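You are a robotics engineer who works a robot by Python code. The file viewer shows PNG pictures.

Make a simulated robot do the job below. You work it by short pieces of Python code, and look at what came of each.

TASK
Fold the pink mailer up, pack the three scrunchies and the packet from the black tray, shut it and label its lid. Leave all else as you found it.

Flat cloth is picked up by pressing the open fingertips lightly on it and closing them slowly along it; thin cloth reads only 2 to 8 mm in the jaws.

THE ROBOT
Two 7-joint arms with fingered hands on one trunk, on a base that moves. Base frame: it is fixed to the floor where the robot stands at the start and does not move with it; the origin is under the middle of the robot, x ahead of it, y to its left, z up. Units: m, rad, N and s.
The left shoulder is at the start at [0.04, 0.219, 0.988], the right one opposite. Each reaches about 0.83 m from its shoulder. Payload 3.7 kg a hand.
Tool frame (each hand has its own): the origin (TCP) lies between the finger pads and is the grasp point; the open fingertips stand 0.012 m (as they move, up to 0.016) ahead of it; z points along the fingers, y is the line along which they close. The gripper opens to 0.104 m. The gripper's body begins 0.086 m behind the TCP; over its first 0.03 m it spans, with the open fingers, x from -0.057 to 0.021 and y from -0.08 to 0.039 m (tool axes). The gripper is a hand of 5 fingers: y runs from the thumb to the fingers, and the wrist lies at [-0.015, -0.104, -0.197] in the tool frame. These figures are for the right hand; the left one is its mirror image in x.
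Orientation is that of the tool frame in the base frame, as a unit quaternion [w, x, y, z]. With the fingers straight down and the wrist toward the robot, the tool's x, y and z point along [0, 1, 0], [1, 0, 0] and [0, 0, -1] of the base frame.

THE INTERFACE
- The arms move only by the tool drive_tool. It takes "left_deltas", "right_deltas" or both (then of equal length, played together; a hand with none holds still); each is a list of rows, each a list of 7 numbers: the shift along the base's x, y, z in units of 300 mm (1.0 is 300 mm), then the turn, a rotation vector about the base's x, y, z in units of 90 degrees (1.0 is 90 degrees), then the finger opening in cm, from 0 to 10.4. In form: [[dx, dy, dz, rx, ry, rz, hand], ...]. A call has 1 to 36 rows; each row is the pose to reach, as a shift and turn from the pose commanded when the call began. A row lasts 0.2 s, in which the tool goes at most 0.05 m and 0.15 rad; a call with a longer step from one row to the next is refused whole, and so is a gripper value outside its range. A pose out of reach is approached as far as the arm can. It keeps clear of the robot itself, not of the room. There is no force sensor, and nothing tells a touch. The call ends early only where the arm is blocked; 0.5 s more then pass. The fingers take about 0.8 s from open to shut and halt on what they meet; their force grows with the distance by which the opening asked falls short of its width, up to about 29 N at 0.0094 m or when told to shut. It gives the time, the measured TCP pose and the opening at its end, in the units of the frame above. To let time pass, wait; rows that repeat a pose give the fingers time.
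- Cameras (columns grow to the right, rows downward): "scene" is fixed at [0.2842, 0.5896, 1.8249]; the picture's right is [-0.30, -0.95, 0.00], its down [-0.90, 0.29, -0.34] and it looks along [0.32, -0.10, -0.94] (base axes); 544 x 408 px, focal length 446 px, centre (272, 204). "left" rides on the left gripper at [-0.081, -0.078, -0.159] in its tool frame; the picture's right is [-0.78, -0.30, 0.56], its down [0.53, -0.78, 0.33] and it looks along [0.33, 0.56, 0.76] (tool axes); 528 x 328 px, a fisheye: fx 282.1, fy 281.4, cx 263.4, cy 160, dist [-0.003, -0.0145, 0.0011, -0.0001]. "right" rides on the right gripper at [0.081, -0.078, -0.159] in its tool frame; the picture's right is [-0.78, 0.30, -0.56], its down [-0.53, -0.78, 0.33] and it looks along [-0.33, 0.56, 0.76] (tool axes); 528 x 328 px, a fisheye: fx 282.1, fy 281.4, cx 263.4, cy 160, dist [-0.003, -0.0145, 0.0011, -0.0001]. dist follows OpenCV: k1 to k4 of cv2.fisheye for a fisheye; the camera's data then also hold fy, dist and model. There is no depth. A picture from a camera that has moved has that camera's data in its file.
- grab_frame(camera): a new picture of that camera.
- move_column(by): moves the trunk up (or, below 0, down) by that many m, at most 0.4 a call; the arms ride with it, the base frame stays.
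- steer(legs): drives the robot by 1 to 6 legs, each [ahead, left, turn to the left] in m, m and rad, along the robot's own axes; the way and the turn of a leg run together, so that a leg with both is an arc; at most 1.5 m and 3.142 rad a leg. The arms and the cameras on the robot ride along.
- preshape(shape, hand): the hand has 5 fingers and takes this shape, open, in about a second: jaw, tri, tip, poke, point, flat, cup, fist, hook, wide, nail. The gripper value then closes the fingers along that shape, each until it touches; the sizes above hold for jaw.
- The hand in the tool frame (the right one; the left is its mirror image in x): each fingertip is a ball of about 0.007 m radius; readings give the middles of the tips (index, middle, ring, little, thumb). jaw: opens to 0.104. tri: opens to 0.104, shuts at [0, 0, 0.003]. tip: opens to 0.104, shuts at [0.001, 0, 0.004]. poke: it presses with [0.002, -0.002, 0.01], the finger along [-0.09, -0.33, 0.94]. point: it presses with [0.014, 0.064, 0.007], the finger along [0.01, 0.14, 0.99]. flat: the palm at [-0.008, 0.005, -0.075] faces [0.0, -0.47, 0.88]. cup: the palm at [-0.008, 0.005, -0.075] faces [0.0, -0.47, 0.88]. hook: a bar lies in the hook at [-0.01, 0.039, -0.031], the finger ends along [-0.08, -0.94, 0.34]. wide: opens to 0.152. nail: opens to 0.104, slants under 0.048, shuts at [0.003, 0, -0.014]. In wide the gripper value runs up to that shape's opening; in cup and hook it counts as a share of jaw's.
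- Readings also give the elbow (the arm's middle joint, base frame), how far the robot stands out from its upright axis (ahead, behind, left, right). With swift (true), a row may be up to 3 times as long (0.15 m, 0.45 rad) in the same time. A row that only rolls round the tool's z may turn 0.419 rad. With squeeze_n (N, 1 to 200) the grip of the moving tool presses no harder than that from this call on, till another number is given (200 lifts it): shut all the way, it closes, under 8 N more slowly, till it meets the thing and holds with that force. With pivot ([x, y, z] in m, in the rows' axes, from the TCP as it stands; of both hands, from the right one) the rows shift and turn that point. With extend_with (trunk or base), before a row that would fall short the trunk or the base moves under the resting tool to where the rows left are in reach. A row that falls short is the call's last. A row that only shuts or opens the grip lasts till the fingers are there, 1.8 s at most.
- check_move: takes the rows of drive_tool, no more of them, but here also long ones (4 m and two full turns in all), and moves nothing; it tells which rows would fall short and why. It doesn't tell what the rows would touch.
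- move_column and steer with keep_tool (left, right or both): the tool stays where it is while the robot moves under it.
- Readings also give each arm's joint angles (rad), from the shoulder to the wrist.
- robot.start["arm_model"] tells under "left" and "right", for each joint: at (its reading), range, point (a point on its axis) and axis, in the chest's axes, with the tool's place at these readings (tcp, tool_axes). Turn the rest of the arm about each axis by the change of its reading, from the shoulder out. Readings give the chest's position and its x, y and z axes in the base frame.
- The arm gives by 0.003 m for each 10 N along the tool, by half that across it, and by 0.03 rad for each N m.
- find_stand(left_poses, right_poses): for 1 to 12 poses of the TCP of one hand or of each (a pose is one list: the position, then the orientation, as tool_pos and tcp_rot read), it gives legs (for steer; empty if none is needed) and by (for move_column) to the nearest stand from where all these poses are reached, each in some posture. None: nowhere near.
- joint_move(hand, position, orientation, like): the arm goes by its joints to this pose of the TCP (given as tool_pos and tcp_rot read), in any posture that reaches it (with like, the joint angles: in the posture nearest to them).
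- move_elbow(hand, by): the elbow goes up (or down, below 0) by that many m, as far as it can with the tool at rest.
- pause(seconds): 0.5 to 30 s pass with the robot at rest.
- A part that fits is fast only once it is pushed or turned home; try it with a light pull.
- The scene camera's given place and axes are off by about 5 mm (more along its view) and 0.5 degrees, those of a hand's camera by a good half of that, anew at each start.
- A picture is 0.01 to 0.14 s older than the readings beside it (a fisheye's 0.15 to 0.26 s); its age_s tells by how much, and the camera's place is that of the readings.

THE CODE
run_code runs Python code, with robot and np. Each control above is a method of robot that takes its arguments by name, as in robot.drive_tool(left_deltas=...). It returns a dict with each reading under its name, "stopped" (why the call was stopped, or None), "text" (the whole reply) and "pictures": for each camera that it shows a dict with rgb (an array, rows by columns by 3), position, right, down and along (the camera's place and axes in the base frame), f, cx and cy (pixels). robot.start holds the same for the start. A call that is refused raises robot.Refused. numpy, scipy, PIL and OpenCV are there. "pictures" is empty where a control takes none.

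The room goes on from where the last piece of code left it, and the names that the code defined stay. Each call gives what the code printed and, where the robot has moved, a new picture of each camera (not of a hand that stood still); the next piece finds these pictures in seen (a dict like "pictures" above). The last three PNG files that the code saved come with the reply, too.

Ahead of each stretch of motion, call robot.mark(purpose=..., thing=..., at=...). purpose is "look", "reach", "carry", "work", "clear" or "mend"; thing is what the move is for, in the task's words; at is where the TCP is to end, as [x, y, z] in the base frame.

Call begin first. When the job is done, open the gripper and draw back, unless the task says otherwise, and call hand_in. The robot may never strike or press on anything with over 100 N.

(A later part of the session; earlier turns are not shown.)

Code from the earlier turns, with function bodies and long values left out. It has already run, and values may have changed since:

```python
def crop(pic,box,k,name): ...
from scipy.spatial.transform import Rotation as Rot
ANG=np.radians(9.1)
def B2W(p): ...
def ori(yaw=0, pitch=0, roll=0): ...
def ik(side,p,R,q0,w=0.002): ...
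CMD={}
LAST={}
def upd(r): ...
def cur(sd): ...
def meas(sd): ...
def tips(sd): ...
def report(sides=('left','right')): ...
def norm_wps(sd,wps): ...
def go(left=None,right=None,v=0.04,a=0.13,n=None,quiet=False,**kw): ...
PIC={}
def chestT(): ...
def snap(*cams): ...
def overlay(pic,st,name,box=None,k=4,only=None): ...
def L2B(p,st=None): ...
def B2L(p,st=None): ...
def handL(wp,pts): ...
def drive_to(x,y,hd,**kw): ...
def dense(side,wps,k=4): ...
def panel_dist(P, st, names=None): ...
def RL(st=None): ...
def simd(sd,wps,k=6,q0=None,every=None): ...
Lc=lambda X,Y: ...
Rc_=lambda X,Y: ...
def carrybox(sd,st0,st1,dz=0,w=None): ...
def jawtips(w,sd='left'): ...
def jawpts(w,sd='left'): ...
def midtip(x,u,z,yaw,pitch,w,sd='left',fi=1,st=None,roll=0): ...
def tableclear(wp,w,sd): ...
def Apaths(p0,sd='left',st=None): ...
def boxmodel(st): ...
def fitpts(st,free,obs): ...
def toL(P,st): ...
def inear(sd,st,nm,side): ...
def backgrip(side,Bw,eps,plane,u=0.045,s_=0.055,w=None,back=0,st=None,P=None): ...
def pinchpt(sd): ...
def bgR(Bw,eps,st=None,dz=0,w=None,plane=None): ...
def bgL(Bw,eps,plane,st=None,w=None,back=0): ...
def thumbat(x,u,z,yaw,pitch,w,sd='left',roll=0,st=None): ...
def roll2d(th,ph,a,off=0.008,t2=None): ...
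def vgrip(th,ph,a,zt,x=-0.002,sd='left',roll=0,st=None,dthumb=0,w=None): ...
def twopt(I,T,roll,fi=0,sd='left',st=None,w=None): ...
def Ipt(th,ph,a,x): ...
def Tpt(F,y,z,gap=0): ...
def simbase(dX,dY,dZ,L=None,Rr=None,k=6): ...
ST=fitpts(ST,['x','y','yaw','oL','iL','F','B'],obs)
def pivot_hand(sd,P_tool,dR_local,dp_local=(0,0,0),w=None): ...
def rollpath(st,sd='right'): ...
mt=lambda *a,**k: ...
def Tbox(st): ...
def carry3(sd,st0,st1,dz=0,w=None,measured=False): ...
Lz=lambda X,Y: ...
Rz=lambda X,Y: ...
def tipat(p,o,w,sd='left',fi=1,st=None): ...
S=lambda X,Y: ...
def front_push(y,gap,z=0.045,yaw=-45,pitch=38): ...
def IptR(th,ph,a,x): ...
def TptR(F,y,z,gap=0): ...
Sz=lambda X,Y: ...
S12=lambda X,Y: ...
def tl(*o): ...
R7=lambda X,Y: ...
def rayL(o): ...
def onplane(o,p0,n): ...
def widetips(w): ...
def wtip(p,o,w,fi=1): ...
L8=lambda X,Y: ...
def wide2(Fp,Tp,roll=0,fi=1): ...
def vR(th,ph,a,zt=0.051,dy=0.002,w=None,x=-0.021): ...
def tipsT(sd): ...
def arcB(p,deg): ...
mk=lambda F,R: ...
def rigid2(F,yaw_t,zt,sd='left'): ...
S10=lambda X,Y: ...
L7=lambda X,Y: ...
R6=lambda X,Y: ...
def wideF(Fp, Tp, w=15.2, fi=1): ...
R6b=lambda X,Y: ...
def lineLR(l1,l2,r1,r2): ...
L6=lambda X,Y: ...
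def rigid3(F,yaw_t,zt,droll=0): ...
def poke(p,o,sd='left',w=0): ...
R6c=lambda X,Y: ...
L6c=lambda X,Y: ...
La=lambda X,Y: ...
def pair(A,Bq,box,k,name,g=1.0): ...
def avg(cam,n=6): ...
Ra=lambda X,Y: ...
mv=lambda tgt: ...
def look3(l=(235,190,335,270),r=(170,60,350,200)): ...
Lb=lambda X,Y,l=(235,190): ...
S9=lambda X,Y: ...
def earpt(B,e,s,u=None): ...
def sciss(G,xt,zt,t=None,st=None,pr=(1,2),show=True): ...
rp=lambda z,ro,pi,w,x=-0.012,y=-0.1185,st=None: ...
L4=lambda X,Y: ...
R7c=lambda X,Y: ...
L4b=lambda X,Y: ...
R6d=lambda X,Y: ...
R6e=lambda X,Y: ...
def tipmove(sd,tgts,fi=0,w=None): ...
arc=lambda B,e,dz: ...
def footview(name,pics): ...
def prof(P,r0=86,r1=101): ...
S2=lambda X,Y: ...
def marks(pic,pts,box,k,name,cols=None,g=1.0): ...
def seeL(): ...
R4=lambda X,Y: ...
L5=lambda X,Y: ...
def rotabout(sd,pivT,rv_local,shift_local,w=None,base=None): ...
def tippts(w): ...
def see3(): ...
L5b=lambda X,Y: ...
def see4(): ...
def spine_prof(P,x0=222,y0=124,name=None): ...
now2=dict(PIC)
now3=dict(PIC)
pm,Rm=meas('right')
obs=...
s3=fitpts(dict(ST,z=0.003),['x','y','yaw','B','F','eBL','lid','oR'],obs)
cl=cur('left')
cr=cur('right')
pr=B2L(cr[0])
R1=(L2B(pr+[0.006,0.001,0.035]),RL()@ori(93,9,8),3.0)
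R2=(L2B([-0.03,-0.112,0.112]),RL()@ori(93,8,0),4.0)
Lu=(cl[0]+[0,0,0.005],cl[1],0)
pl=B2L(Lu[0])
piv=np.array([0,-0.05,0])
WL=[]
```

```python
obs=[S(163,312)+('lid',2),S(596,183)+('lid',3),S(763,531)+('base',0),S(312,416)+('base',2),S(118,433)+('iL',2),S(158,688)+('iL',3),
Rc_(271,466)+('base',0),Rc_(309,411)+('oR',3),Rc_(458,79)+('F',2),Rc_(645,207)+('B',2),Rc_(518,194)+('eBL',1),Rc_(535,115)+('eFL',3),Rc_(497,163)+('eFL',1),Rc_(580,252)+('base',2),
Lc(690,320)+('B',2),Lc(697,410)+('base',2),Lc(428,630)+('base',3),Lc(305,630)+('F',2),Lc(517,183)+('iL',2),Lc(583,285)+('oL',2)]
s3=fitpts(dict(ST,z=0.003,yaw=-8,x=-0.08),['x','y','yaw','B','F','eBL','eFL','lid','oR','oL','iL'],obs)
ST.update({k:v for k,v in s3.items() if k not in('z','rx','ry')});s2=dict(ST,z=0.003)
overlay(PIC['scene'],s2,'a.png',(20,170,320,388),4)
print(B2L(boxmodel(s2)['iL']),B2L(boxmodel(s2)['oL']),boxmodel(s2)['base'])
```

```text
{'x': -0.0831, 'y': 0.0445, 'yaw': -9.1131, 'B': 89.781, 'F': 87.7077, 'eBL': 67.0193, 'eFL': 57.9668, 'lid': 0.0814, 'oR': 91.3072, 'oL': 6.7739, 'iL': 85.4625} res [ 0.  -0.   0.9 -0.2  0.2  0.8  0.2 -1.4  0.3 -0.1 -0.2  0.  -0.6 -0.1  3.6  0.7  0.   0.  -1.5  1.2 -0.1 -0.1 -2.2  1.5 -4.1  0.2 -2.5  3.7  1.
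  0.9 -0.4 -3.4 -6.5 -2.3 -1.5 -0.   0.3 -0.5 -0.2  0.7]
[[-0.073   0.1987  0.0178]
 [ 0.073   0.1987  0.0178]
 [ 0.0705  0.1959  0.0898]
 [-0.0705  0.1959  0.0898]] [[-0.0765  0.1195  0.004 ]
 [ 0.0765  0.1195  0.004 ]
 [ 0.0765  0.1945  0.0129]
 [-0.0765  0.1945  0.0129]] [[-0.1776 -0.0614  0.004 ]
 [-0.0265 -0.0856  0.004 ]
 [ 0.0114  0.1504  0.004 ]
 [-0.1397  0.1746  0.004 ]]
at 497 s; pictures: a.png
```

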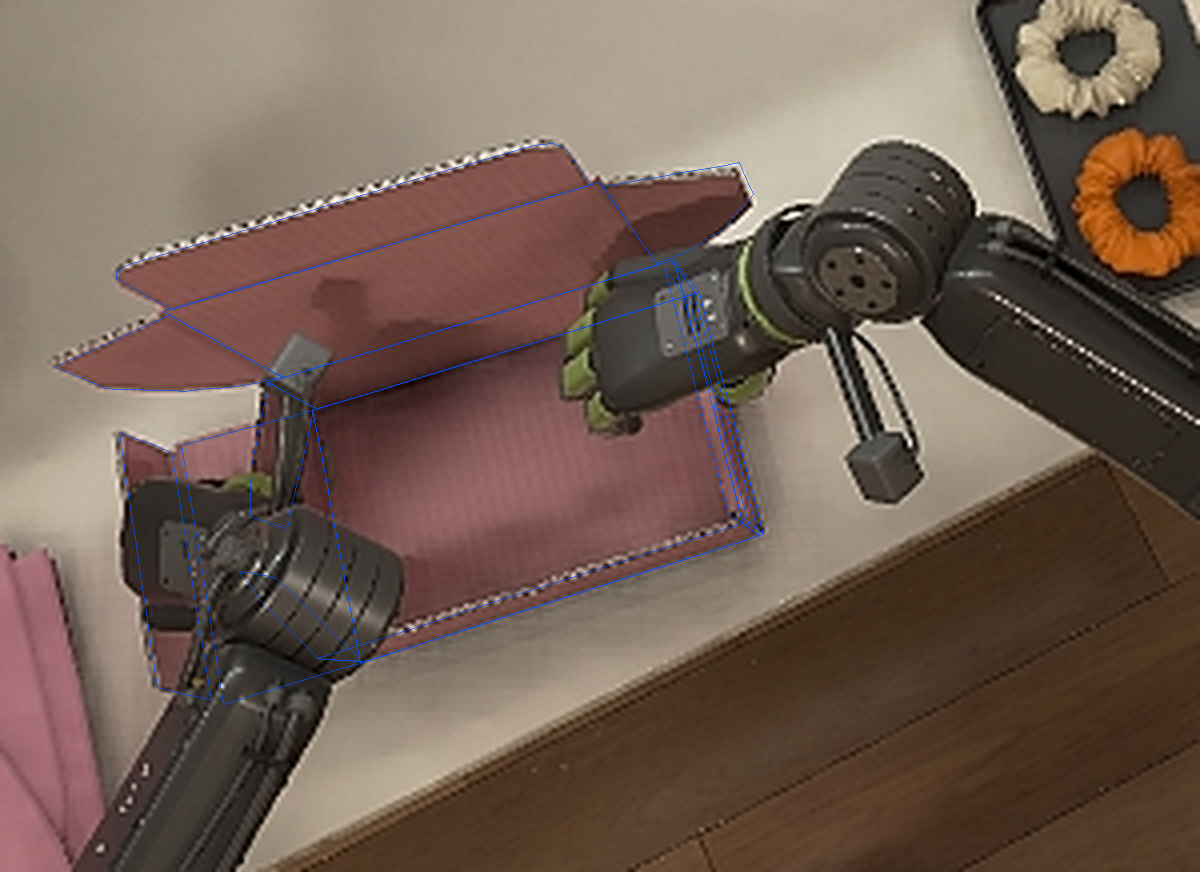

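```python
def hookR(y,z,p,x=-0.004,w=10.4): return tipat((x,y,z),(90,p,0),w,sd='right',fi=1)
HR=[hookR(0.06,0.125,15),hookR(0.168,0.105,20),hookR(0.168,0.056,20),hookR(0.128,0.056,20.5),hookR(0.127,0.056,26)]
for w in HR: print(handL(w,jawtips(10.4,'right'))[[0,2,4]].round(3).tolist())
LW=[(L2B([0.012,0.14,0.115]),cur('left')[1],3.0),(L2B([-0.005,0.18,0.16]),RL()@ori(10,10,0),3.0),(L2B([-0.005,0.25,0.15]),RL()@ori(-60,30,0),1.0),(L2B([-0.005,0.235,0.05]),RL()@ori(-90,48,0),0),(L2B([-0.005,0.18,0.028]),RL()@ori(-90,48,0),0),(L2B([-0.005,0.145,0.05]),RL()@ori(-90,48,0),0)]
V=[vgrip(*a,x=-0.012) for a in [(86,80,.048,.05),(88,102,.045,.05),(89,135,.043,.049),(90,167,.039,.043)]]
palmL=(L2B([-0.036,0.118,0.002]),RL()@ori(-92,12,-19),0)
for dX in (0,0.05):
    print('dX',dX);simbase(dX,0,0,L=LW+V+[palmL],Rr=HR)
```

```text
[[-0.021, 0.06, 0.125], [0.012, 0.06, 0.129], [-0.015, -0.055, 0.096]]
[[-0.021, 0.168, 0.105], [0.012, 0.168, 0.109], [-0.015, 0.056, 0.066]]
[[-0.021, 0.168, 0.056], [0.012, 0.168, 0.06], [-0.015, 0.056, 0.017]]
[[-0.021, 0.128, 0.056], [0.013, 0.128, 0.06], [-0.015, 0.016, 0.016]]
[[-0.021, 0.127, 0.056], [0.012, 0.126, 0.06], [-0.015, 0.019, 0.005]]
(86, 80, 0.048) finger [0.0432 0.1009] thumb [-0.0115  0.05  ] w 5.98 pitch 43.0
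(88, 102, 0.045) finger [0.048  0.0808] thumb [-0.0098  0.05  ] w 5.04 pitch 28.1
(89, 135, 0.043) finger [0.0411 0.055 ] thumb [-0.0089  0.049 ] w 3.53 pitch 6.8
(90, 167, 0.039) finger [0.023 0.041] thumb [-0.008  0.043] w 1.61 pitch -3.6
dX 0
left [-0.04   0.176  0.051] [ 1.34  0.35 -1.52  1.19  0.67 -1.5   2.12] e 0.0 elb [-0.36  0.32  0.27] wr [-0.15  0.12  0.24]
right [-0.111 -0.059  0.112] [ 1.2   0.46 -1.03  1.18  1.65 -1.18 -0.79] e 0.0 elb [-0.38 -0.33  0.24] wr [-0.13 -0.19  0.29]
left [-0.049  0.181  0.115] [ 1.43  0.4  -1.47  1.3   0.73 -1.61  2.09] e 0.0 elb [-0.36  0.34  0.3 ] wr [-0.16  0.12  0.3 ]
left [-0.06   0.223  0.16 ] [ 1.56  0.76 -1.57  1.58  0.89 -1.05  1.02] e 0.0 elb [-0.41  0.44  0.34] wr [-0.2   0.24  0.34]
left [-0.048  0.292  0.15 ] [ 1.34  0.54 -0.96  0.34  2.22 -1.46 -1.56] e 0.0002 elb [-0.38  0.38  0.29] wr [-0.1   0.47  0.27]
left [-0.051  0.277  0.05 ] [ 1.2   0.43 -0.94  0.13  2.36 -1.7  -2.  ] e 0.089 elb [-0.38  0.35  0.24] wr [-0.12  0.46  0.15]
left [-0.06   0.223  0.028] [ 1.16  0.36 -0.99  0.13  2.41 -1.66 -2.01] e 0.0764 elb [-0.37  0.33  0.23] wr [-0.11  0.42  0.13]
left [-0.065  0.188  0.05 ] [ 1.19  0.31 -1.01  0.13  2.45 -1.67 -1.97] e 0.0617 elb [-0.37  0.31  0.24] wr [-0.1   0.39  0.14]
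left [-0.078  0.15   0.077] [ 1.26  0.25 -1.09  0.13  2.43 -1.67 -1.91] e 0.0355 elb [-0.36  0.29  0.25] wr [-0.08  0.35  0.17]
left [-0.079  0.146  0.067] [ 1.32  0.2  -1.17  0.13  2.26 -1.61 -1.87] e 0.0218 elb [-0.35  0.28  0.27] wr [-0.07  0.32  0.2 ]
left [-0.079  0.148  0.054] [ 1.39  0.12 -1.33  0.13  2.07 -1.54 -1.78] e 0.0064 elb [-0.34  0.25  0.29] wr [-0.05  0.27  0.24]
left [-0.077  0.156  0.044] [ 1.41  0.08 -1.4   0.13  1.96 -1.5  -1.73] e 0.0019 elb [-0.34  0.24  0.29] wr [-0.05  0.24  0.25]
left [-0.1    0.167  0.002] [ 1.29  0.16 -1.32  0.13  2.1  -1.62 -1.69] e 0.0461 elb [-0.35  0.26  0.26] wr [-0.07  0.29  0.18]
right [-0.098  0.049  0.114] [ 1.22  0.2  -1.01  0.93  1.69 -1.12 -0.93] e 0.0 elb [-0.36 -0.25  0.24] wr [-0.11 -0.1   0.28]
right [-0.08   0.157  0.089] [ 1.28 -0.19 -0.95  0.38  1.75 -1.02 -1.22] e 0.0 elb [-0.36 -0.13  0.26] wr [-0.09 -0.01  0.24]
right [-0.08   0.157  0.04 ] [ 1.27 -0.28 -0.9   0.13  1.8  -0.99 -1.44] e 0.004 elb [-0.37 -0.1   0.26] wr [-0.1  -0.01  0.19]
right [-0.087  0.117  0.039] [ 1.16 -0.06 -0.95  0.52  1.76 -1.   -1.27] e 0.0 elb [-0.36 -0.17  0.22] wr [-0.1  -0.05  0.19]
right [-0.086  0.118  0.034] [ 1.11 -0.06 -0.89  0.5   1.82 -0.99 -1.38] e 0.0 elb [-0.37 -0.17  0.21] wr [-0.1  -0.06  0.17]
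dX 0.05
left [-0.04   0.176  0.051] [ 1.32  0.45 -1.52  1.47  0.66 -1.62  2.24] e 0.0 elb [-0.32  0.35  0.27] wr [-0.15  0.12  0.24]
right [-0.111 -0.059  0.112] [ 1.14  0.59 -1.04  1.47  1.61 -1.14 -0.62] e 0.0 elb [-0.36 -0.37  0.23] wr [-0.13 -0.19  0.29]
left [-0.049  0.181  0.115] [ 1.41  0.5  -1.47  1.56  0.74 -1.73  2.2 ] e 0.0 elb [-0.32  0.37  0.3 ] wr [-0.16  0.12  0.3 ]
left [-0.06   0.223  0.16 ] [ 1.56  0.87 -1.57  1.81  0.84 -1.13  1.13] e 0.0 elb [-0.38  0.46  0.34] wr [-0.2   0.24  0.34]
left [-0.048  0.292  0.15 ] [ 1.17  0.84 -1.01  0.93  2.34 -1.24 -1.38] e 0.0 elb [-0.39  0.46  0.26] wr [-0.1   0.47  0.27]
left [-0.051  0.277  0.05 ] [ 1.17  0.45 -1.01  0.13  2.44 -1.82 -2.01] e 0.0596 elb [-0.33  0.36  0.24] wr [-0.08  0.47  0.14]
left [-0.06   0.223  0.028] [ 1.14  0.37 -1.05  0.13  2.48 -1.77 -2.03] e 0.0468 elb [-0.33  0.33  0.22] wr [-0.07  0.42  0.11]
left [-0.065  0.188  0.05 ] [ 1.16  0.32 -1.05  0.13  2.49 -1.78 -1.98] e 0.0313 elb [-0.32  0.32  0.23] wr [-0.06  0.39  0.12]
left [-0.078  0.15   0.077] [ 1.23  0.26 -1.11  0.13  2.46 -1.79 -1.92] e 0.0039 elb [-0.31  0.3   0.25] wr [-0.04  0.35  0.16]
left [-0.079  0.146  0.067] [ 1.22  0.42 -1.2   0.58  2.34 -1.53 -1.72] e 0.0 elb [-0.32  0.34  0.25] wr [-0.04  0.32  0.2 ]
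left [-0.079  0.148  0.054] [ 1.32  0.47 -1.38  0.86  2.1  -1.35 -1.47] e 0.0 elb [-0.32  0.36  0.27] wr [-0.04  0.27  0.24]
left [-0.077  0.156  0.044] [ 1.37  0.45 -1.47  0.92  1.97 -1.32 -1.37] e 0.0 elb [-0.32  0.35  0.28] wr [-0.05  0.24  0.25]
left [-0.1    0.167  0.002] [ 1.27  0.16 -1.37  0.13  2.16 -1.71 -1.69] e 0.014 elb [-0.3   0.26  0.25] wr [-0.02  0.29  0.17]
right [-0.098  0.049  0.114] [ 1.15  0.33 -1.04  1.27  1.63 -1.06 -0.73] e 0.0 elb [-0.32 -0.29  0.22] wr [-0.11 -0.1   0.28]
right [-0.08   0.157  0.089] [ 1.14  0.03 -1.05  0.95  1.62 -0.93 -0.85] e 0.0 elb [-0.31 -0.2   0.22] wr [-0.09 -0.01  0.24]
right [-0.08   0.157  0.04 ] [ 1.07  0.   -1.05  0.86  1.63 -0.89 -0.98] e 0.0 elb [-0.32 -0.19  0.2 ] wr [-0.09 -0.01  0.19]
right [-0.087  0.117  0.039] [ 1.03  0.13 -1.04  1.01  1.64 -0.91 -0.96] e 0.0 elb [-0.33 -0.23  0.19] wr [-0.1  -0.05  0.19]
right [-0.086  0.118  0.034] [ 0.97  0.13 -0.97  1.    1.71 -0.88 -1.08] e 0.0 elb [-0.34 -0.23  0.17] wr [-0.1  -0.06  0.17]
at 497 s; pictures: none, as the robot has not moved
```

```python
print(robot.start['arm_model']['left']['range'],robot.start['arm_model']['right']['range'])
def withbase(X,Y,hd,dz,fn):
    c0=list(LAST['chest position']);a0=[list(a) for a in LAST['chest axes']]
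    rx,ry,h=LAST['robot x, y, heading'];Rz=Rot.from_euler('z',ANG+np.radians(hd)-h).as_matrix();b=B2W([X,Y,0])
    try:
        c=Rz@(np.array(c0)-[rx,ry,0])+[b[0],b[1],dz]
        LAST['chest position']=list(c);LAST['chest axes']=[list(Rz@np.array(a)) for a in a0]
        return fn()
    finally: LAST['chest position']=c0;LAST['chest axes']=a0
def score(sd,wps,q0=None):
    c,Rc=chestT();q=np.array(LAST[sd+'_joint angles'] if q0 is None else q0);E=[];Q=[]
    c0=cur(sd);D=dense(sd,[(c0[0],c0[1],None)]+[(w[0],w[1],None) for w in wps],3)
    for (p,R,w) in norm_wps(sd,[(w[0],w[1],None) for w in D]):
        q,e=ik(sd,Rc.T@(p-c),Rc.T@R,q);E.append(e);Q.append(q)
    Q=np.array(Q)[2:]
    return round(max(E[2:]),4),Q[:,3].min().round(2),Q[:,3].max().round(2),abs(Q[:,5]).max().round(2),abs(Q[:,6]).max().round(2)
for X,Y,hd,dz in [(-0.60,0.02,0,0),(-0.60,0.10,0,0),(-0.60,0.10,-12,0),(-0.60,0.16,-18,0),(-0.58,0.12,-15,0),(-0.58,0.18,-20,0),(-0.58,0.12,-15,-0.06),(-0.60,0.2,-25,0),(-0.60,0.16,-18,0.06)]:
    print((X,Y,hd,dz),[tuple(map(float,s)) for s in withbase(X,Y,hd,dz,lambda:(score('left',LW+V+[palmL]),score('right',HR)))])
```

```text
[[-1.15192, 2.96706], [-0.40143, 2.56563], [-2.56563, 2.56563], [0.03491, 2.51327], [-2.86234, 2.86234], [-2.00713, 2.00713], [-3.00197, 3.00197]] [[-1.15192, 2.96706], [-0.40143, 2.56563], [-2.56563, 2.56563], [0.03491, 2.51327], [-2.86234, 2.86234], [-2.00713, 2.00713], [-3.00197, 3.00197]]
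(-0.6, 0.02, 0, 0) [(0.033, 0.13, 2.0, 1.93, 2.3), (0.0, 1.17, 1.52, 1.03, 0.89)]
(-0.6, 0.1, 0, 0) [(0.0139, 0.13, 1.98, 1.9, 2.37), (0.0, 1.32, 1.57, 1.07, 0.99)]
(-0.6, 0.1, -12, 0) [(0.0002, 0.56, 2.15, 1.96, 2.5), (0.0, 1.02, 1.32, 1.15, 1.14)]
(-0.6, 0.16, -18, 0) [(0.0002, 0.91, 2.22, 1.96, 2.66), (0.0, 0.91, 1.17, 1.26, 1.29)]
(-0.58, 0.12, -15, 0) [(0.0002, 0.9, 2.26, 1.96, 2.67), (0.0, 1.1, 1.37, 1.17, 1.13)]
(-0.58, 0.18, -20, 0) [(0.0003, 1.12, 2.32, 1.96, 2.79), (0.0, 1.02, 1.23, 1.27, 1.27)]
(-0.58, 0.12, -15, -0.06) [(0.0001, 1.08, 2.26, 1.96, 2.66), (0.0, 1.19, 1.39, 1.23, 0.98)]
(-0.6, 0.2, -25, 0) [(0.0004, 1.11, 2.3, 1.96, 2.78), (0.0, 0.68, 0.93, 1.36, 1.46)]
(-0.6, 0.16, -18, 0.06) [(0.0002, 0.62, 2.18, 1.96, 2.61), (0.0, 0.73, 1.09, 1.21, 1.49)]
at 497 s; pictures: none, as the robot has not moved
```

```python
cl=cur('left');pl=B2L(cl[0]);print(pl)
W=[(cl[0],cl[1],2.8),(L2B(pl+[-0.006,0.002,0.05]),cl[1],3.0),(L2B([-0.005,0.16,0.14]),RL()@ori(40,6,-8),3.0),(L2B([-0.015,0.21,0.16]),RL()@ori(-5,15,0),3.0)]
robot.mark(purpose='clear',thing='back left ear of the pink mailer',at=list(map(float,B2W(W[-1][0]))))
go(left=W,v=[0.02,0.025,0.04,0.04],a=0.14,n=[2,None,None,None],quiet=True)
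r=robot.preshape(shape='jaw',hand='left');upd(r);CMD['left'][2]=10.4
robot.mark(purpose='reach',thing='left flap of the pink mailer',at=list(map(float,B2W(cur('left')[0]))))
drive_to(-0.60,0.12,-14,keep_tool='both')
report()
snap('scene','left','right');see3();crop(PIC['right'],(0,0,528,328),2,'b.png')
```

```text
[0.0213 0.1369 0.0515]
>> left joints allow a turn about the tool's z of: [1.745, -2.618]
None [-0.6072  0.119 ] -13.855549699585834
t 506.6 stopped None
left p [-0.0688  0.2582  0.1615] err [0. 0. 0.] rot err [0. 0. 0.] w 0.098 q [ 1.49  1.25 -1.55  2.25  0.68 -1.12  1.22] elbow [-0.33  0.58  0.33]
right p [-0.1149 -0.0534  0.1101] err [0. 0. 0.] rot err [0. 0. 0.] w 0.0394 q [ 1.16  0.51 -1.05  1.39  1.73 -1.25 -0.86] elbow [-0.4  -0.3   0.24]
at 507 s; pictures: scene, right, left, a.png, c.png, b.png
```

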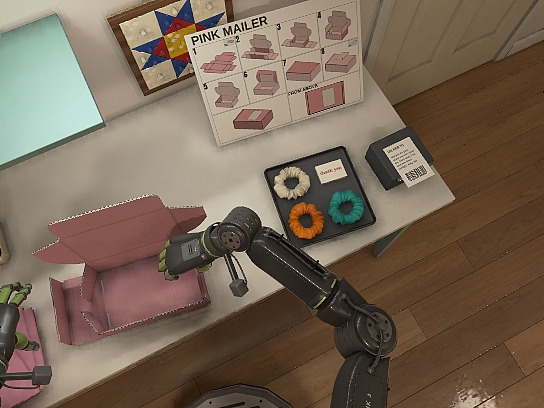

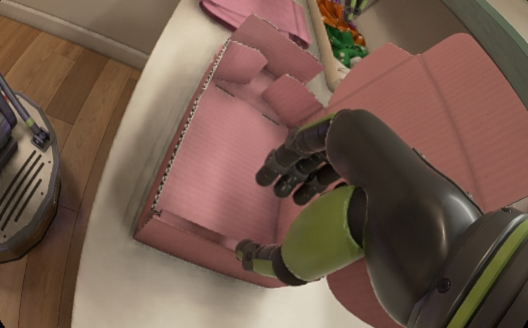

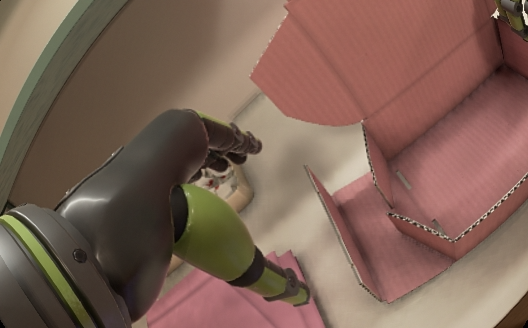

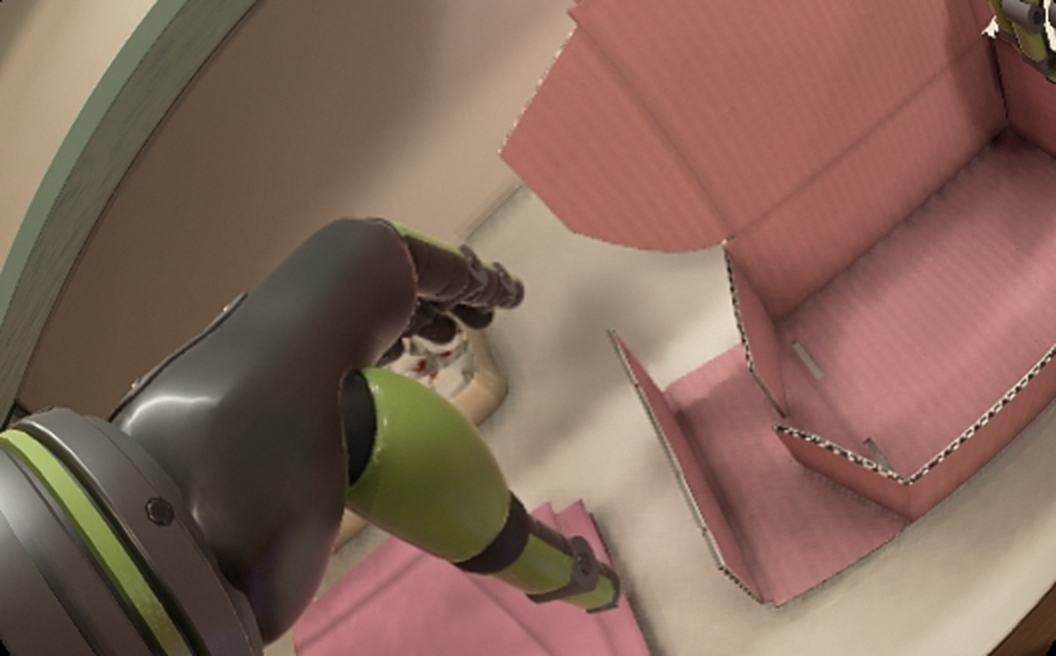

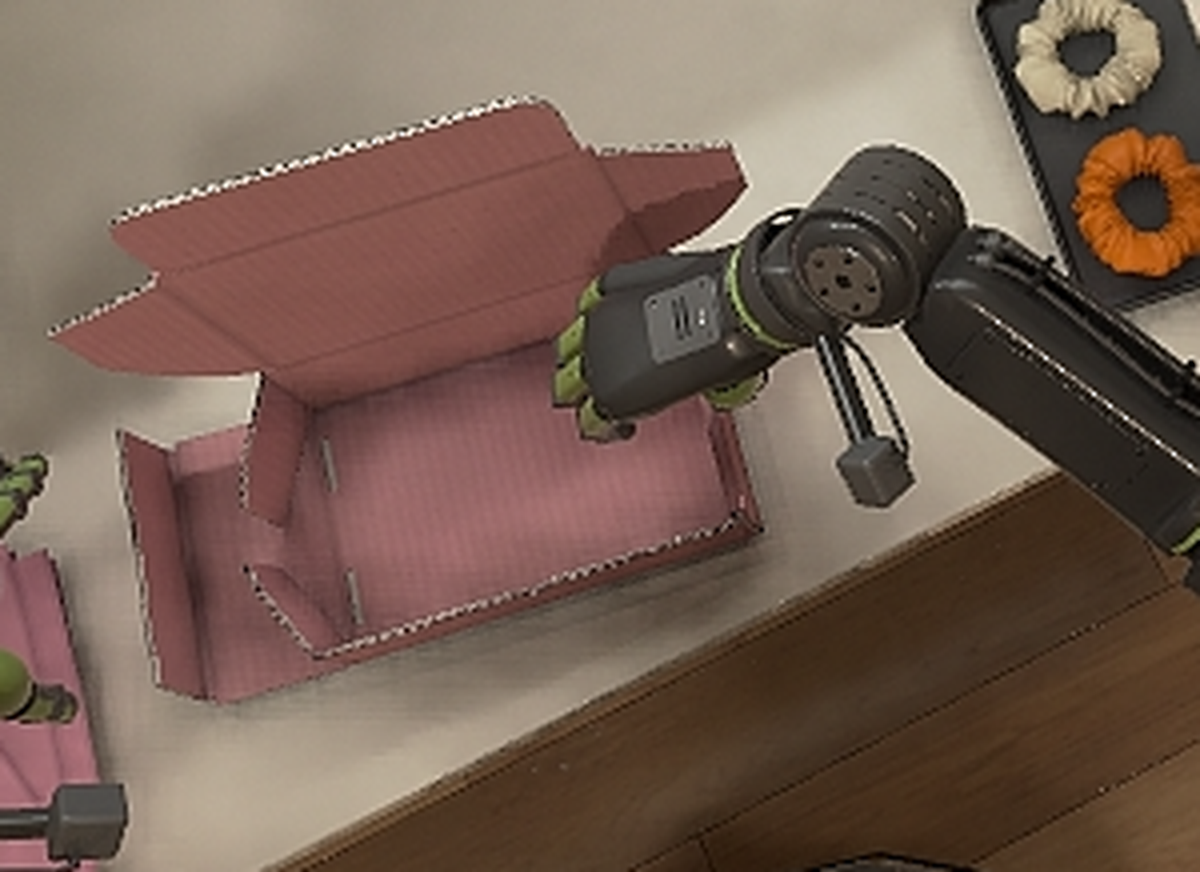

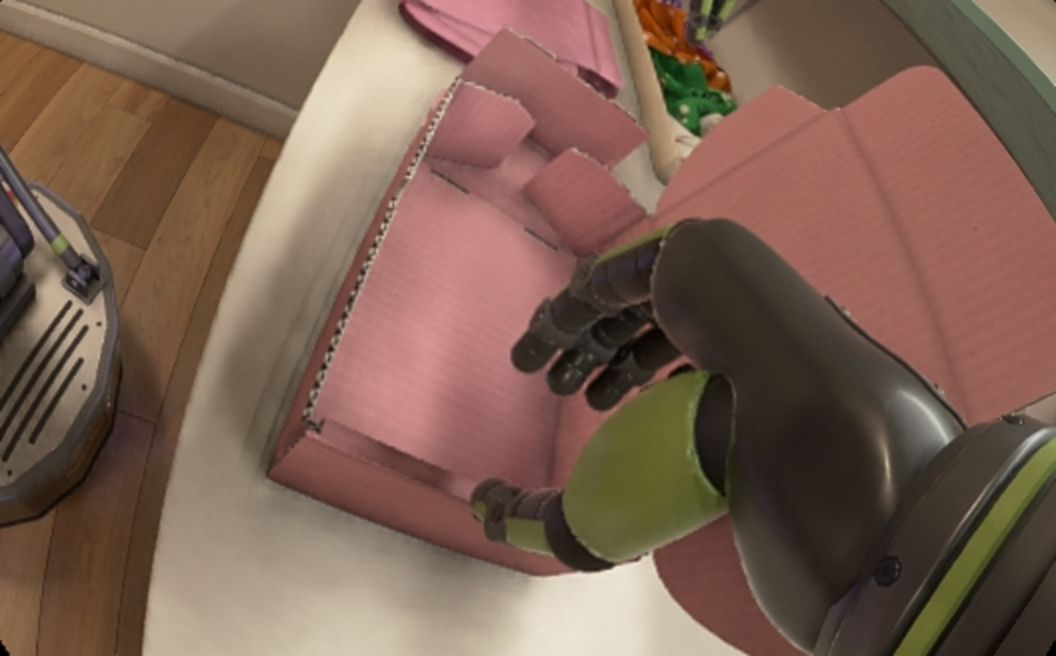

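```python
obs=[S(157,278)+('lid',2),S(588,150)+('lid',3),S(763,531)+('base',0),S(313,410)+('base',2),S(118,432)+('iL',2),S(158,685)+('iL',3),S(260,373)+('B',2),S(318,657)+('F',2),S(245,505)+('eBL',3),S(283,525)+('eBL',1),S(248,567)+('eFL',3),S(220,703)+('oL',3),
Rc_(267,476)+('base',0),Rc_(305,430)+('oR',3),Rc_(458,79)+('F',2),Rc_(652,214)+('B',2),Rc_(523,193)+('eBL',1),Rc_(570,149)+('eBL',3),Rc_(535,120)+('eFL',3),Rc_(497,166)+('eFL',1),Rc_(580,255)+('base',2),
Lc(726,243)+('B',2),Lc(778,322)+('base',2),Lc(910,523)+('base',3),Lc(908,483)+('F',2),Lc(610,331)+('iL',2),Lc(724,568)+('iL',3),Lc(778,606)+('oL',3),Lc(776,427)+('eFL',3),Lc(1008,132)+('base',1)]
s3=fitpts(dict(ST,z=0.003),['x','y','yaw','B','F','eBL','eFL','lid','oR','oL','iL'],obs)
ST.update({k:v for k,v in s3.items() if k not in('z','rx','ry')});s2=dict(ST,z=0.003)
M=boxmodel(s2);print(B2L(M['eBL']).round(3).tolist(),B2L(M['eFL']).round(3).tolist(),B2L(M['iL']).round(3).tolist())
overlay(PIC['left'],s2,'a.png',(280,90,528,320),4)
crop(PIC['right'],(125,190,255,270),8,'b.png')
```

```text
{'x': -0.0844, 'y': 0.044, 'yaw': -8.9532, 'B': 85.0828, 'F': 86.84, 'eBL': 66.5306, 'eFL': 61.9405, 'lid': -0.3137, 'oR': 88.3389, 'oL': 7.8609, 'iL': 86.3791} res [ 0.6 -0.   1.  -0.3  0.6  1.   0.3  0.6  1.6  0.3  1.4  1.   1.9  0.5  0.5  1.5  0.1  1.   0.5 -0.2 -0.2  0.3  1.2  0.9 -0.1 -2.   1.7  0.5 -0.2
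  0.1 -0.6  1.7  0.8 -0.4  0.4  0.6 -0.3  1.4 -2.2  1.5 -1.5  3.7 -0.9  1.6 -3.8  2.4 -0.5  0.2  0.9  0.4 -0.   0.  -1.2 -0.3 -0.3 -1.  -1.6 -0.
  0.8 -5. ]
[[0.077, 0.117, 0.008], [0.014, 0.144, 0.013], [0.011, 0.146, 0.017], [0.016, 0.146, 0.066], [0.04, 0.136, 0.077], [0.083, 0.117, 0.077]] [[-0.077, 0.117, 0.008], [-0.016, 0.149, 0.011], [-0.013, 0.151, 0.014], [-0.016, 0.151, 0.064], [-0.039, 0.139, 0.076], [-0.081, 0.117, 0.077]] [[-0.073, 0.198, 0.019], [0.073, 0.198, 0.019], [0.07, 0.193, 0.091], [-0.07, 0.193, 0.091]]
at 507 s; pictures: a.png, b.png
```

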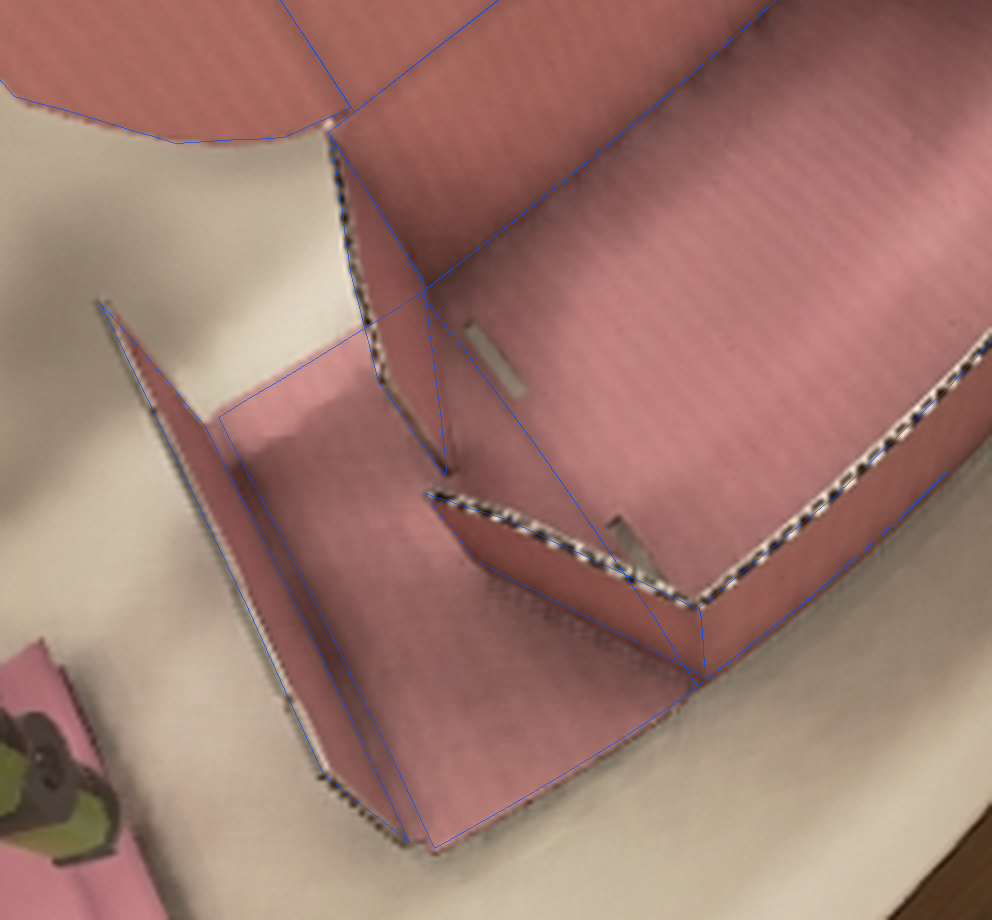

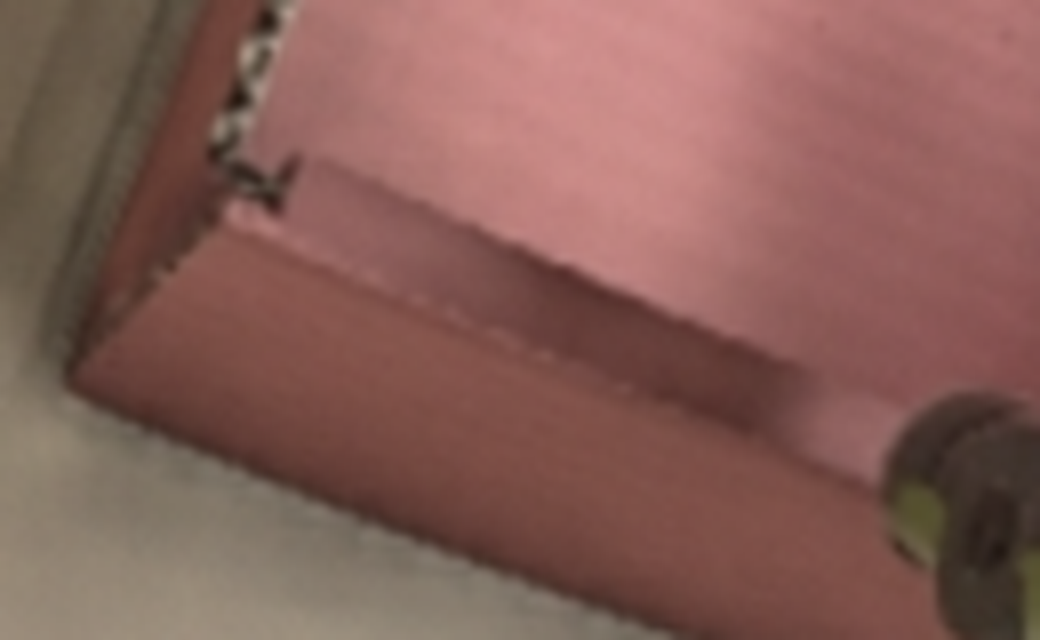

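```python
HR=[hookR(0.04,0.135,14,x=-0.008,w=8.5),hookR(0.160,0.112,19,x=-0.003),hookR(0.168,0.085,20,x=-0.003),hookR(0.167,0.056,20,x=-0.003),hookR(0.127,0.056,20.5,x=-0.003),hookR(0.125,0.0555,25.5,x=-0.003)]
l1=(L2B([-0.012,0.235,0.16]),RL()@ori(-35,22,0),6);l2=(L2B([-0.008,0.26,0.14]),RL()@ori(-65,30,0),2);l3=(L2B([-0.005,0.255,0.11]),RL()@ori(-88,38,0),0)
simd('right',HR);simd('left',[l1,l2,l3])
robot.mark(purpose='work',thing='left ears of the pink mailer: fold them in',at=list(map(float,B2W(HR[-1][0]))))
go(left=[l1,l2,l3,l3],right=HR[:4],v=[0.045,0.045,0.02,0.02],a=0.145,quiet=True)
go(right=HR[4:],v=0.014,a=0.06,n=[3,2])
print(B2L(tips('right')).round(4).tolist())
snap('scene','left','right');see3();crop(PIC['right'],(0,0,528,328),2,'b.png')
```

```text
right [-0.105  0.038  0.127] [ 1.17  0.32 -1.05  1.31  1.75 -1.2  -0.87] e 0.0 elb [-0.36 -0.26  0.23] wr [-0.11 -0.11  0.29]
right [-0.082  0.148  0.097] [ 1.13  0.06 -1.09  1.1   1.7  -1.05 -0.92] e 0.0 elb [-0.34 -0.18  0.21] wr [-0.09 -0.02  0.25]
right [-0.081  0.156  0.069] [ 1.08  0.03 -1.09  1.04  1.7  -1.02 -1.  ] e 0.0 elb [-0.34 -0.17  0.2 ] wr [-0.09 -0.01  0.22]
right [-0.081  0.155  0.04 ] [ 1.04  0.01 -1.1   0.99  1.7  -1.   -1.07] e 0.0 elb [-0.35 -0.16  0.19] wr [-0.09 -0.01  0.19]
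right [-0.087  0.116  0.039] [ 1.01  0.12 -1.07  1.07  1.73 -1.03 -1.09] e 0.0 elb [-0.36 -0.19  0.18] wr [-0.1  -0.05  0.19]
right [-0.087  0.115  0.034] [ 0.96  0.12 -1.02  1.05  1.79 -1.03 -1.2 ] e 0.0 elb [-0.37 -0.19  0.17] wr [-0.1  -0.06  0.17]
left [-0.06   0.278  0.16 ] [ 1.49  1.45 -1.62  2.04  1.36 -0.43  0.16] e 0.0 elb [-0.38  0.61  0.34] wr [-0.17  0.41  0.3 ]
left [-0.052  0.302  0.14 ] [ 1.2   1.35 -1.39  1.56  2.69 -0.83 -1.46] e 0.0 elb [-0.36  0.6   0.31] wr [-0.09  0.49  0.26]
left [-0.05   0.297  0.11 ] [ 1.14  1.05 -1.36  1.02  2.81 -1.42 -1.79] e 0.0 elb [-0.29  0.54  0.27] wr [-0.01  0.5   0.2 ]
>> left joints allow a turn about the tool's z of: [0.873, -1.222]
>> right joints allow a turn about the tool's z of: [2.443, -0.524]
>> right joints allow a turn about the tool's z of: [2.793, -0.698]
t 511.4 stopped None
right p [-0.0866  0.1144  0.0378] err [ 0.0007 -0.0009  0.0041] rot err [-0.7  0.   0.2] w 0.1036 q [ 0.97  0.13 -1.01  1.06  1.78 -1.04 -1.18] elbow [-0.37 -0.19  0.17]
[[-0.0192, 0.123, 0.0595], [-0.0028, 0.124, 0.0587], [0.0141, 0.1228, 0.0632], [0.0292, 0.1131, 0.0793], [-0.0133, 0.0154, 0.0118]]
at 511 s; pictures: scene, right, left, a.png, c.png, b.png
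```

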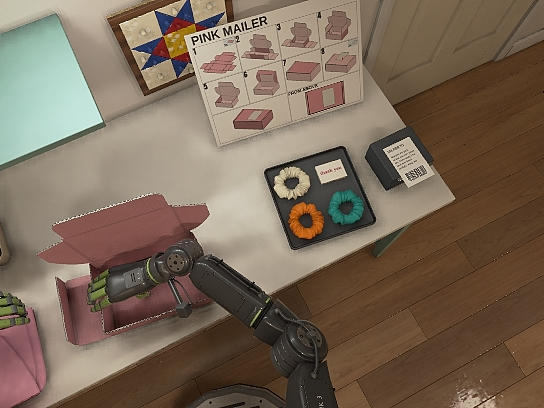

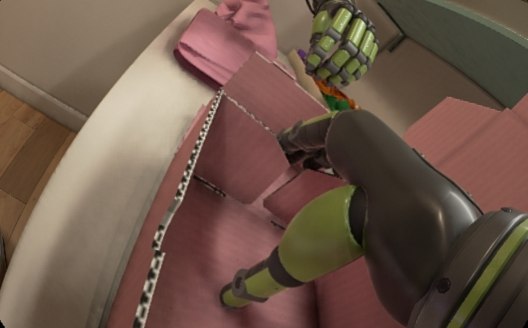

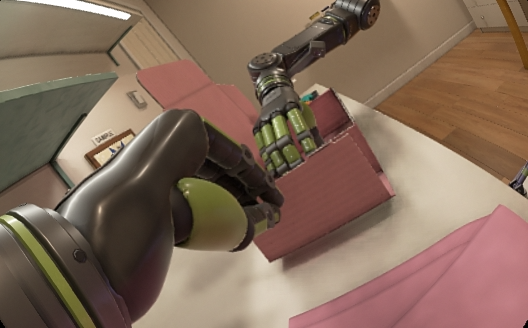

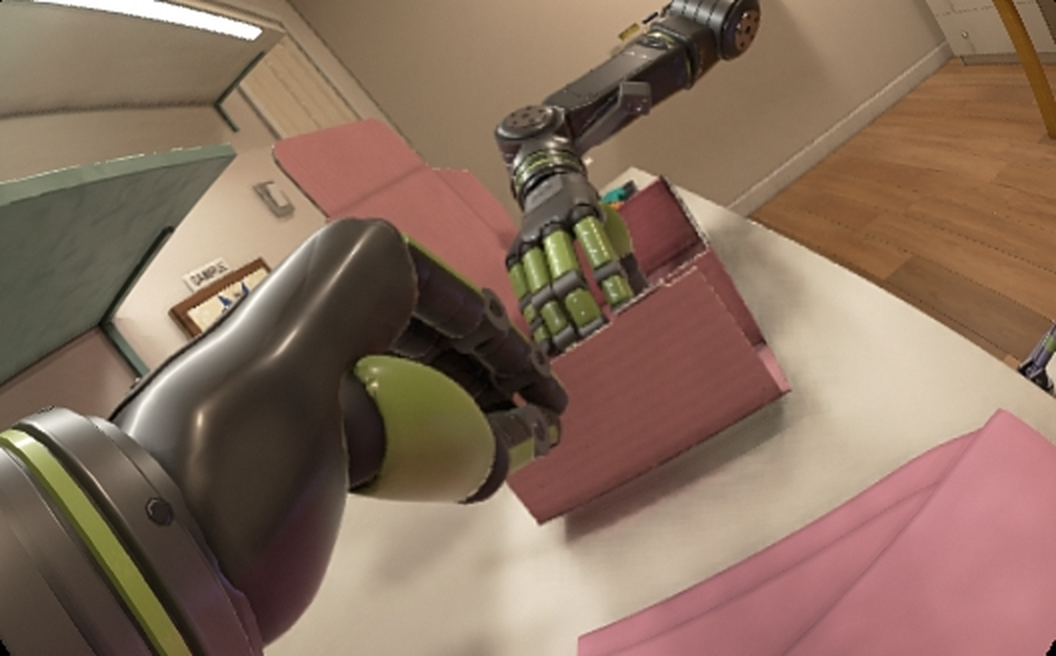

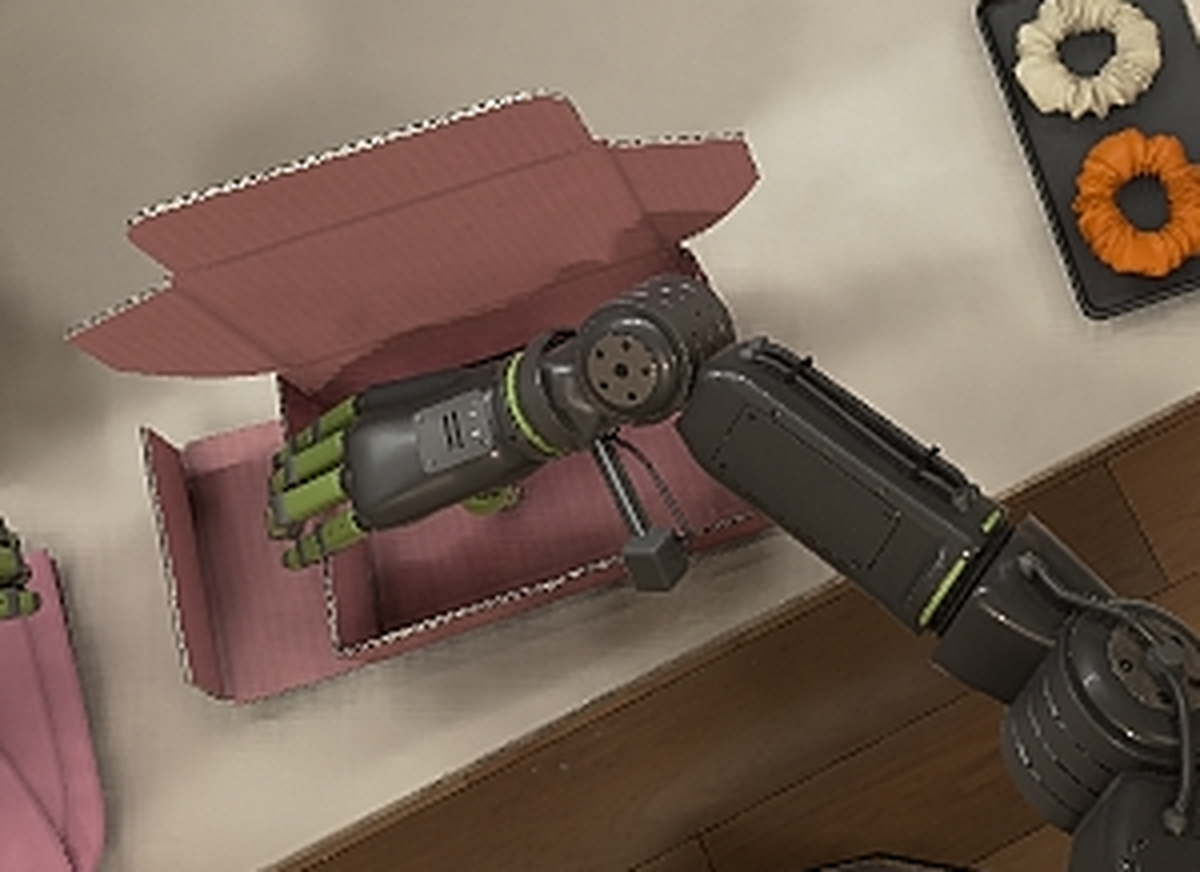

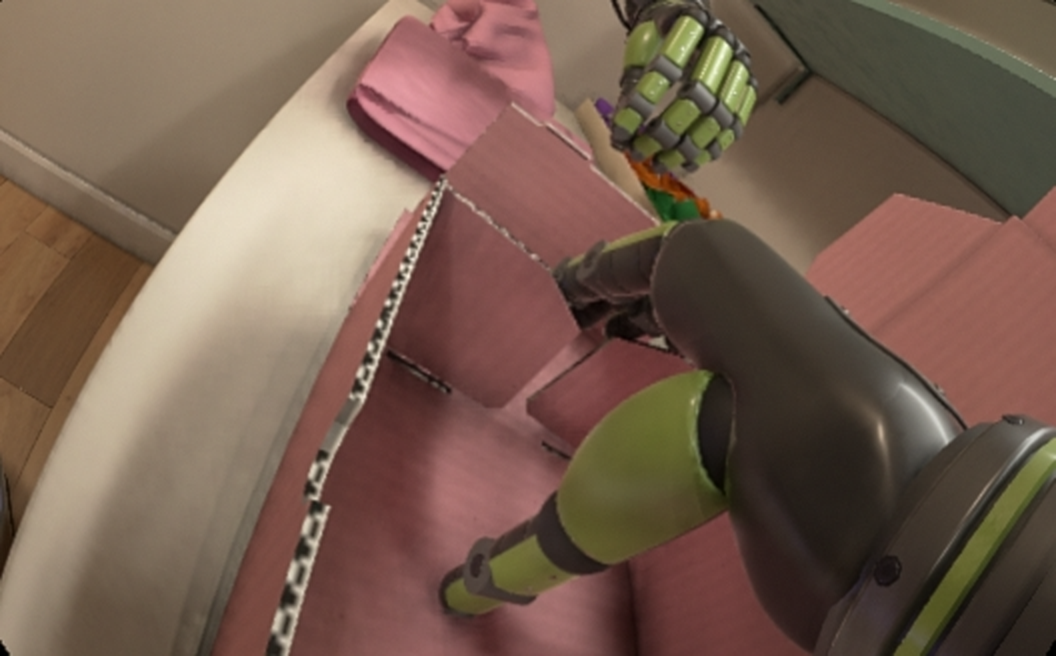

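```python
obs=[S(175,277)+('lid',2),S(603,143)+('lid',3),S(143,427)+('iL',2),S(187,680)+('iL',3),S(278,373)+('B',2),S(340,655)+('F',2),S(238,701)+('oL',3),S(687,243)+('B',3),
Rc_(445,180)+('F',2),Rc_(512,103)+('iL',3),Rc_(500,408)+('eFL',1),Rc_(580,332)+('eFL',3),Rc_(527,410)+('eBL',1),
Lc(792,392)+('oL',3),Lc(540,525)+('oL',2),Lc(695,266)+('iL',3),Lc(708,243)+('F',2)]
s3=fitpts(dict(ST,z=0.003,eBL=90,eFL=90,oL=15),['x','y','yaw','B','F','eBL','eFL','lid','oL','iL'],obs)
ST.update({k:v for k,v in s3.items() if k not in('z','rx','ry')});s2=dict(ST,z=0.003)
M=boxmodel(s2);print(B2L(M['iL']).round(3).tolist(),B2L(tips('right')).round(3).tolist())
overlay(PIC['left'],s2,'a.png',(230,70,430,280),4)
I=B2L(M['iL']);top=(I[2]+I[3])/2;bot=(I[0]+I[1])/2;dv=(top-bot)/np.linalg.norm(top-bot);pp=top-dv*0.017;print(pp,np.degrees(np.arctan2(-dv[1],dv[2])))
def pinchL(th,psi,x=-0.012,a=0.056):
    P=np.array([x,0.1195+0.0785*np.cos(np.radians(th+3)),0.004+0.0785*np.sin(np.radians(th+3))])
    return P+a*np.array([0,-np.sin(np.radians(psi)),np.cos(np.radians(psi))])
print(pinchL(ST['oL'],ST['oL']+ST['iL']-90))
```

```text
{'x': -0.0833, 'y': 0.0353, 'yaw': -7.6893, 'B': 85.384, 'F': 87.292, 'eBL': 88.4042, 'eFL': 95.1372, 'lid': 0.2798, 'oL': 12.922, 'iL': 84.3707} res [-0.5  0.5  0.1 -0.5 -0.3 -0.   0.3  0.5  0.3 -0.2 -0.3  0.3  0.7  0.4 -1.6 -0.5 -1.  -0.1 -0.4  1.1 -4.   0.2 -0.5 -0.7 -0.5 -0.  -3.1 -0.8 -1.
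 -0.2 -0.6  1.8 -0.6  1.4]
[[-0.073, 0.197, 0.026], [0.073, 0.197, 0.026], [0.07, 0.188, 0.098], [-0.07, 0.188, 0.098]] [[-0.019, 0.132, 0.059], [-0.002, 0.133, 0.059], [0.015, 0.131, 0.063], [0.029, 0.121, 0.079], [-0.015, 0.024, 0.012]]
[0.     0.1898 0.0808] 7.292700000000012
[-0.012   0.1879  0.0811]
at 511 s; pictures: a.png
```

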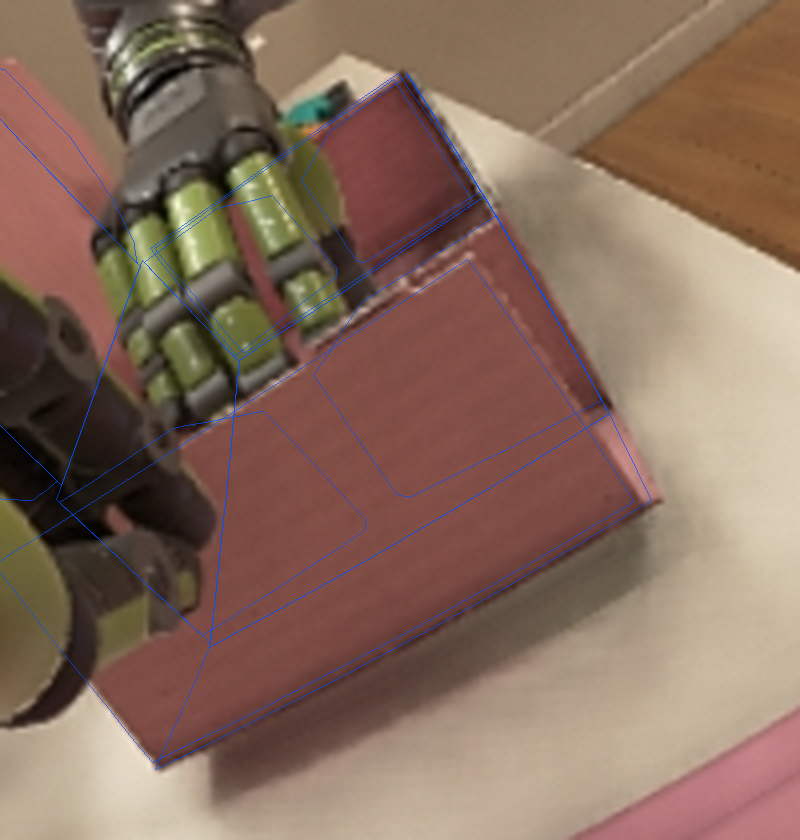

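```python
oL=lambda p:RL()@ori(-90,p,0)
A=[(L2B([-0.010,0.215,0.138]),oL(28),3.5),(L2B([-0.012,0.192,0.115]),oL(20),3.5),(L2B([-0.012,0.190,0.081]),oL(20),3.2)]
robot.mark(purpose='reach',thing='left flap of the pink mailer',at=list(map(float,B2W(A[-1][0]))))
go(left=A+[(A[-1][0],A[-1][1],0)],v=[0.03,0.025,0.02,0.02],a=0.12,n=[None,None,None,2],squeeze_n=8,quiet=True)
go(left=[cur('left')],n=[2],quiet=True)
print(B2L(tips('left'))[[0,1,2,4]].round(4).tolist(),LAST['left_width'])
Wl=[(L2B(pinchL(th,ps)+[0,0.002,0]),oL(p),0) for th,ps,p in ((25,10,20),(40,10,20),(52,8,20),(60,6,20))]
robot.mark(purpose='work',thing='left flap of the pink mailer: fold it up',at=list(map(float,B2W(Wl[-1][0]))))
go(left=Wl,n=[2,2,1,1])
print(B2L(tips('left'))[[0,1,2,4]].round(4).tolist(),B2L(tips('right'))[[0,1,2,4]].round(4).tolist())
snap('scene','left','right');see3();crop(PIC['right'],(0,0,528,328),2,'b.png')
```

```text
>> left joints allow a turn about the tool's z of: [1.92, -0.873]
>> left joints allow a turn about the tool's z of: [1.92, -0.873]
[[-0.0183, 0.187, 0.0793], [-0.0013, 0.1873, 0.077], [0.0158, 0.1863, 0.08], [-0.0123, 0.2019, 0.0737]] 0.0037
>> left joints allow a turn about the tool's z of: [2.094, -3.665]
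t 518.4 stopped None
left p [-0.0749  0.1854  0.1297] err [ 0.     -0.0015  0.0001] rot err [-0.   0.2 -0.2] w 0.0035 q [ 1.15  0.96 -1.14  1.47  2.22 -1.14 -1.2 ] elbow [-0.28  0.52  0.27]
[[-0.018, 0.1459, 0.1294], [-0.0006, 0.1466, 0.1266], [0.0165, 0.1455, 0.1295], [-0.0116, 0.1612, 0.1233]] [[-0.0164, 0.1236, 0.0543], [-0.0011, 0.1314, 0.0604], [0.0157, 0.1298, 0.0649], [-0.0141, 0.026, 0.0139]]
at 519 s; pictures: scene, right, left, a.png, c.png, b.png
```

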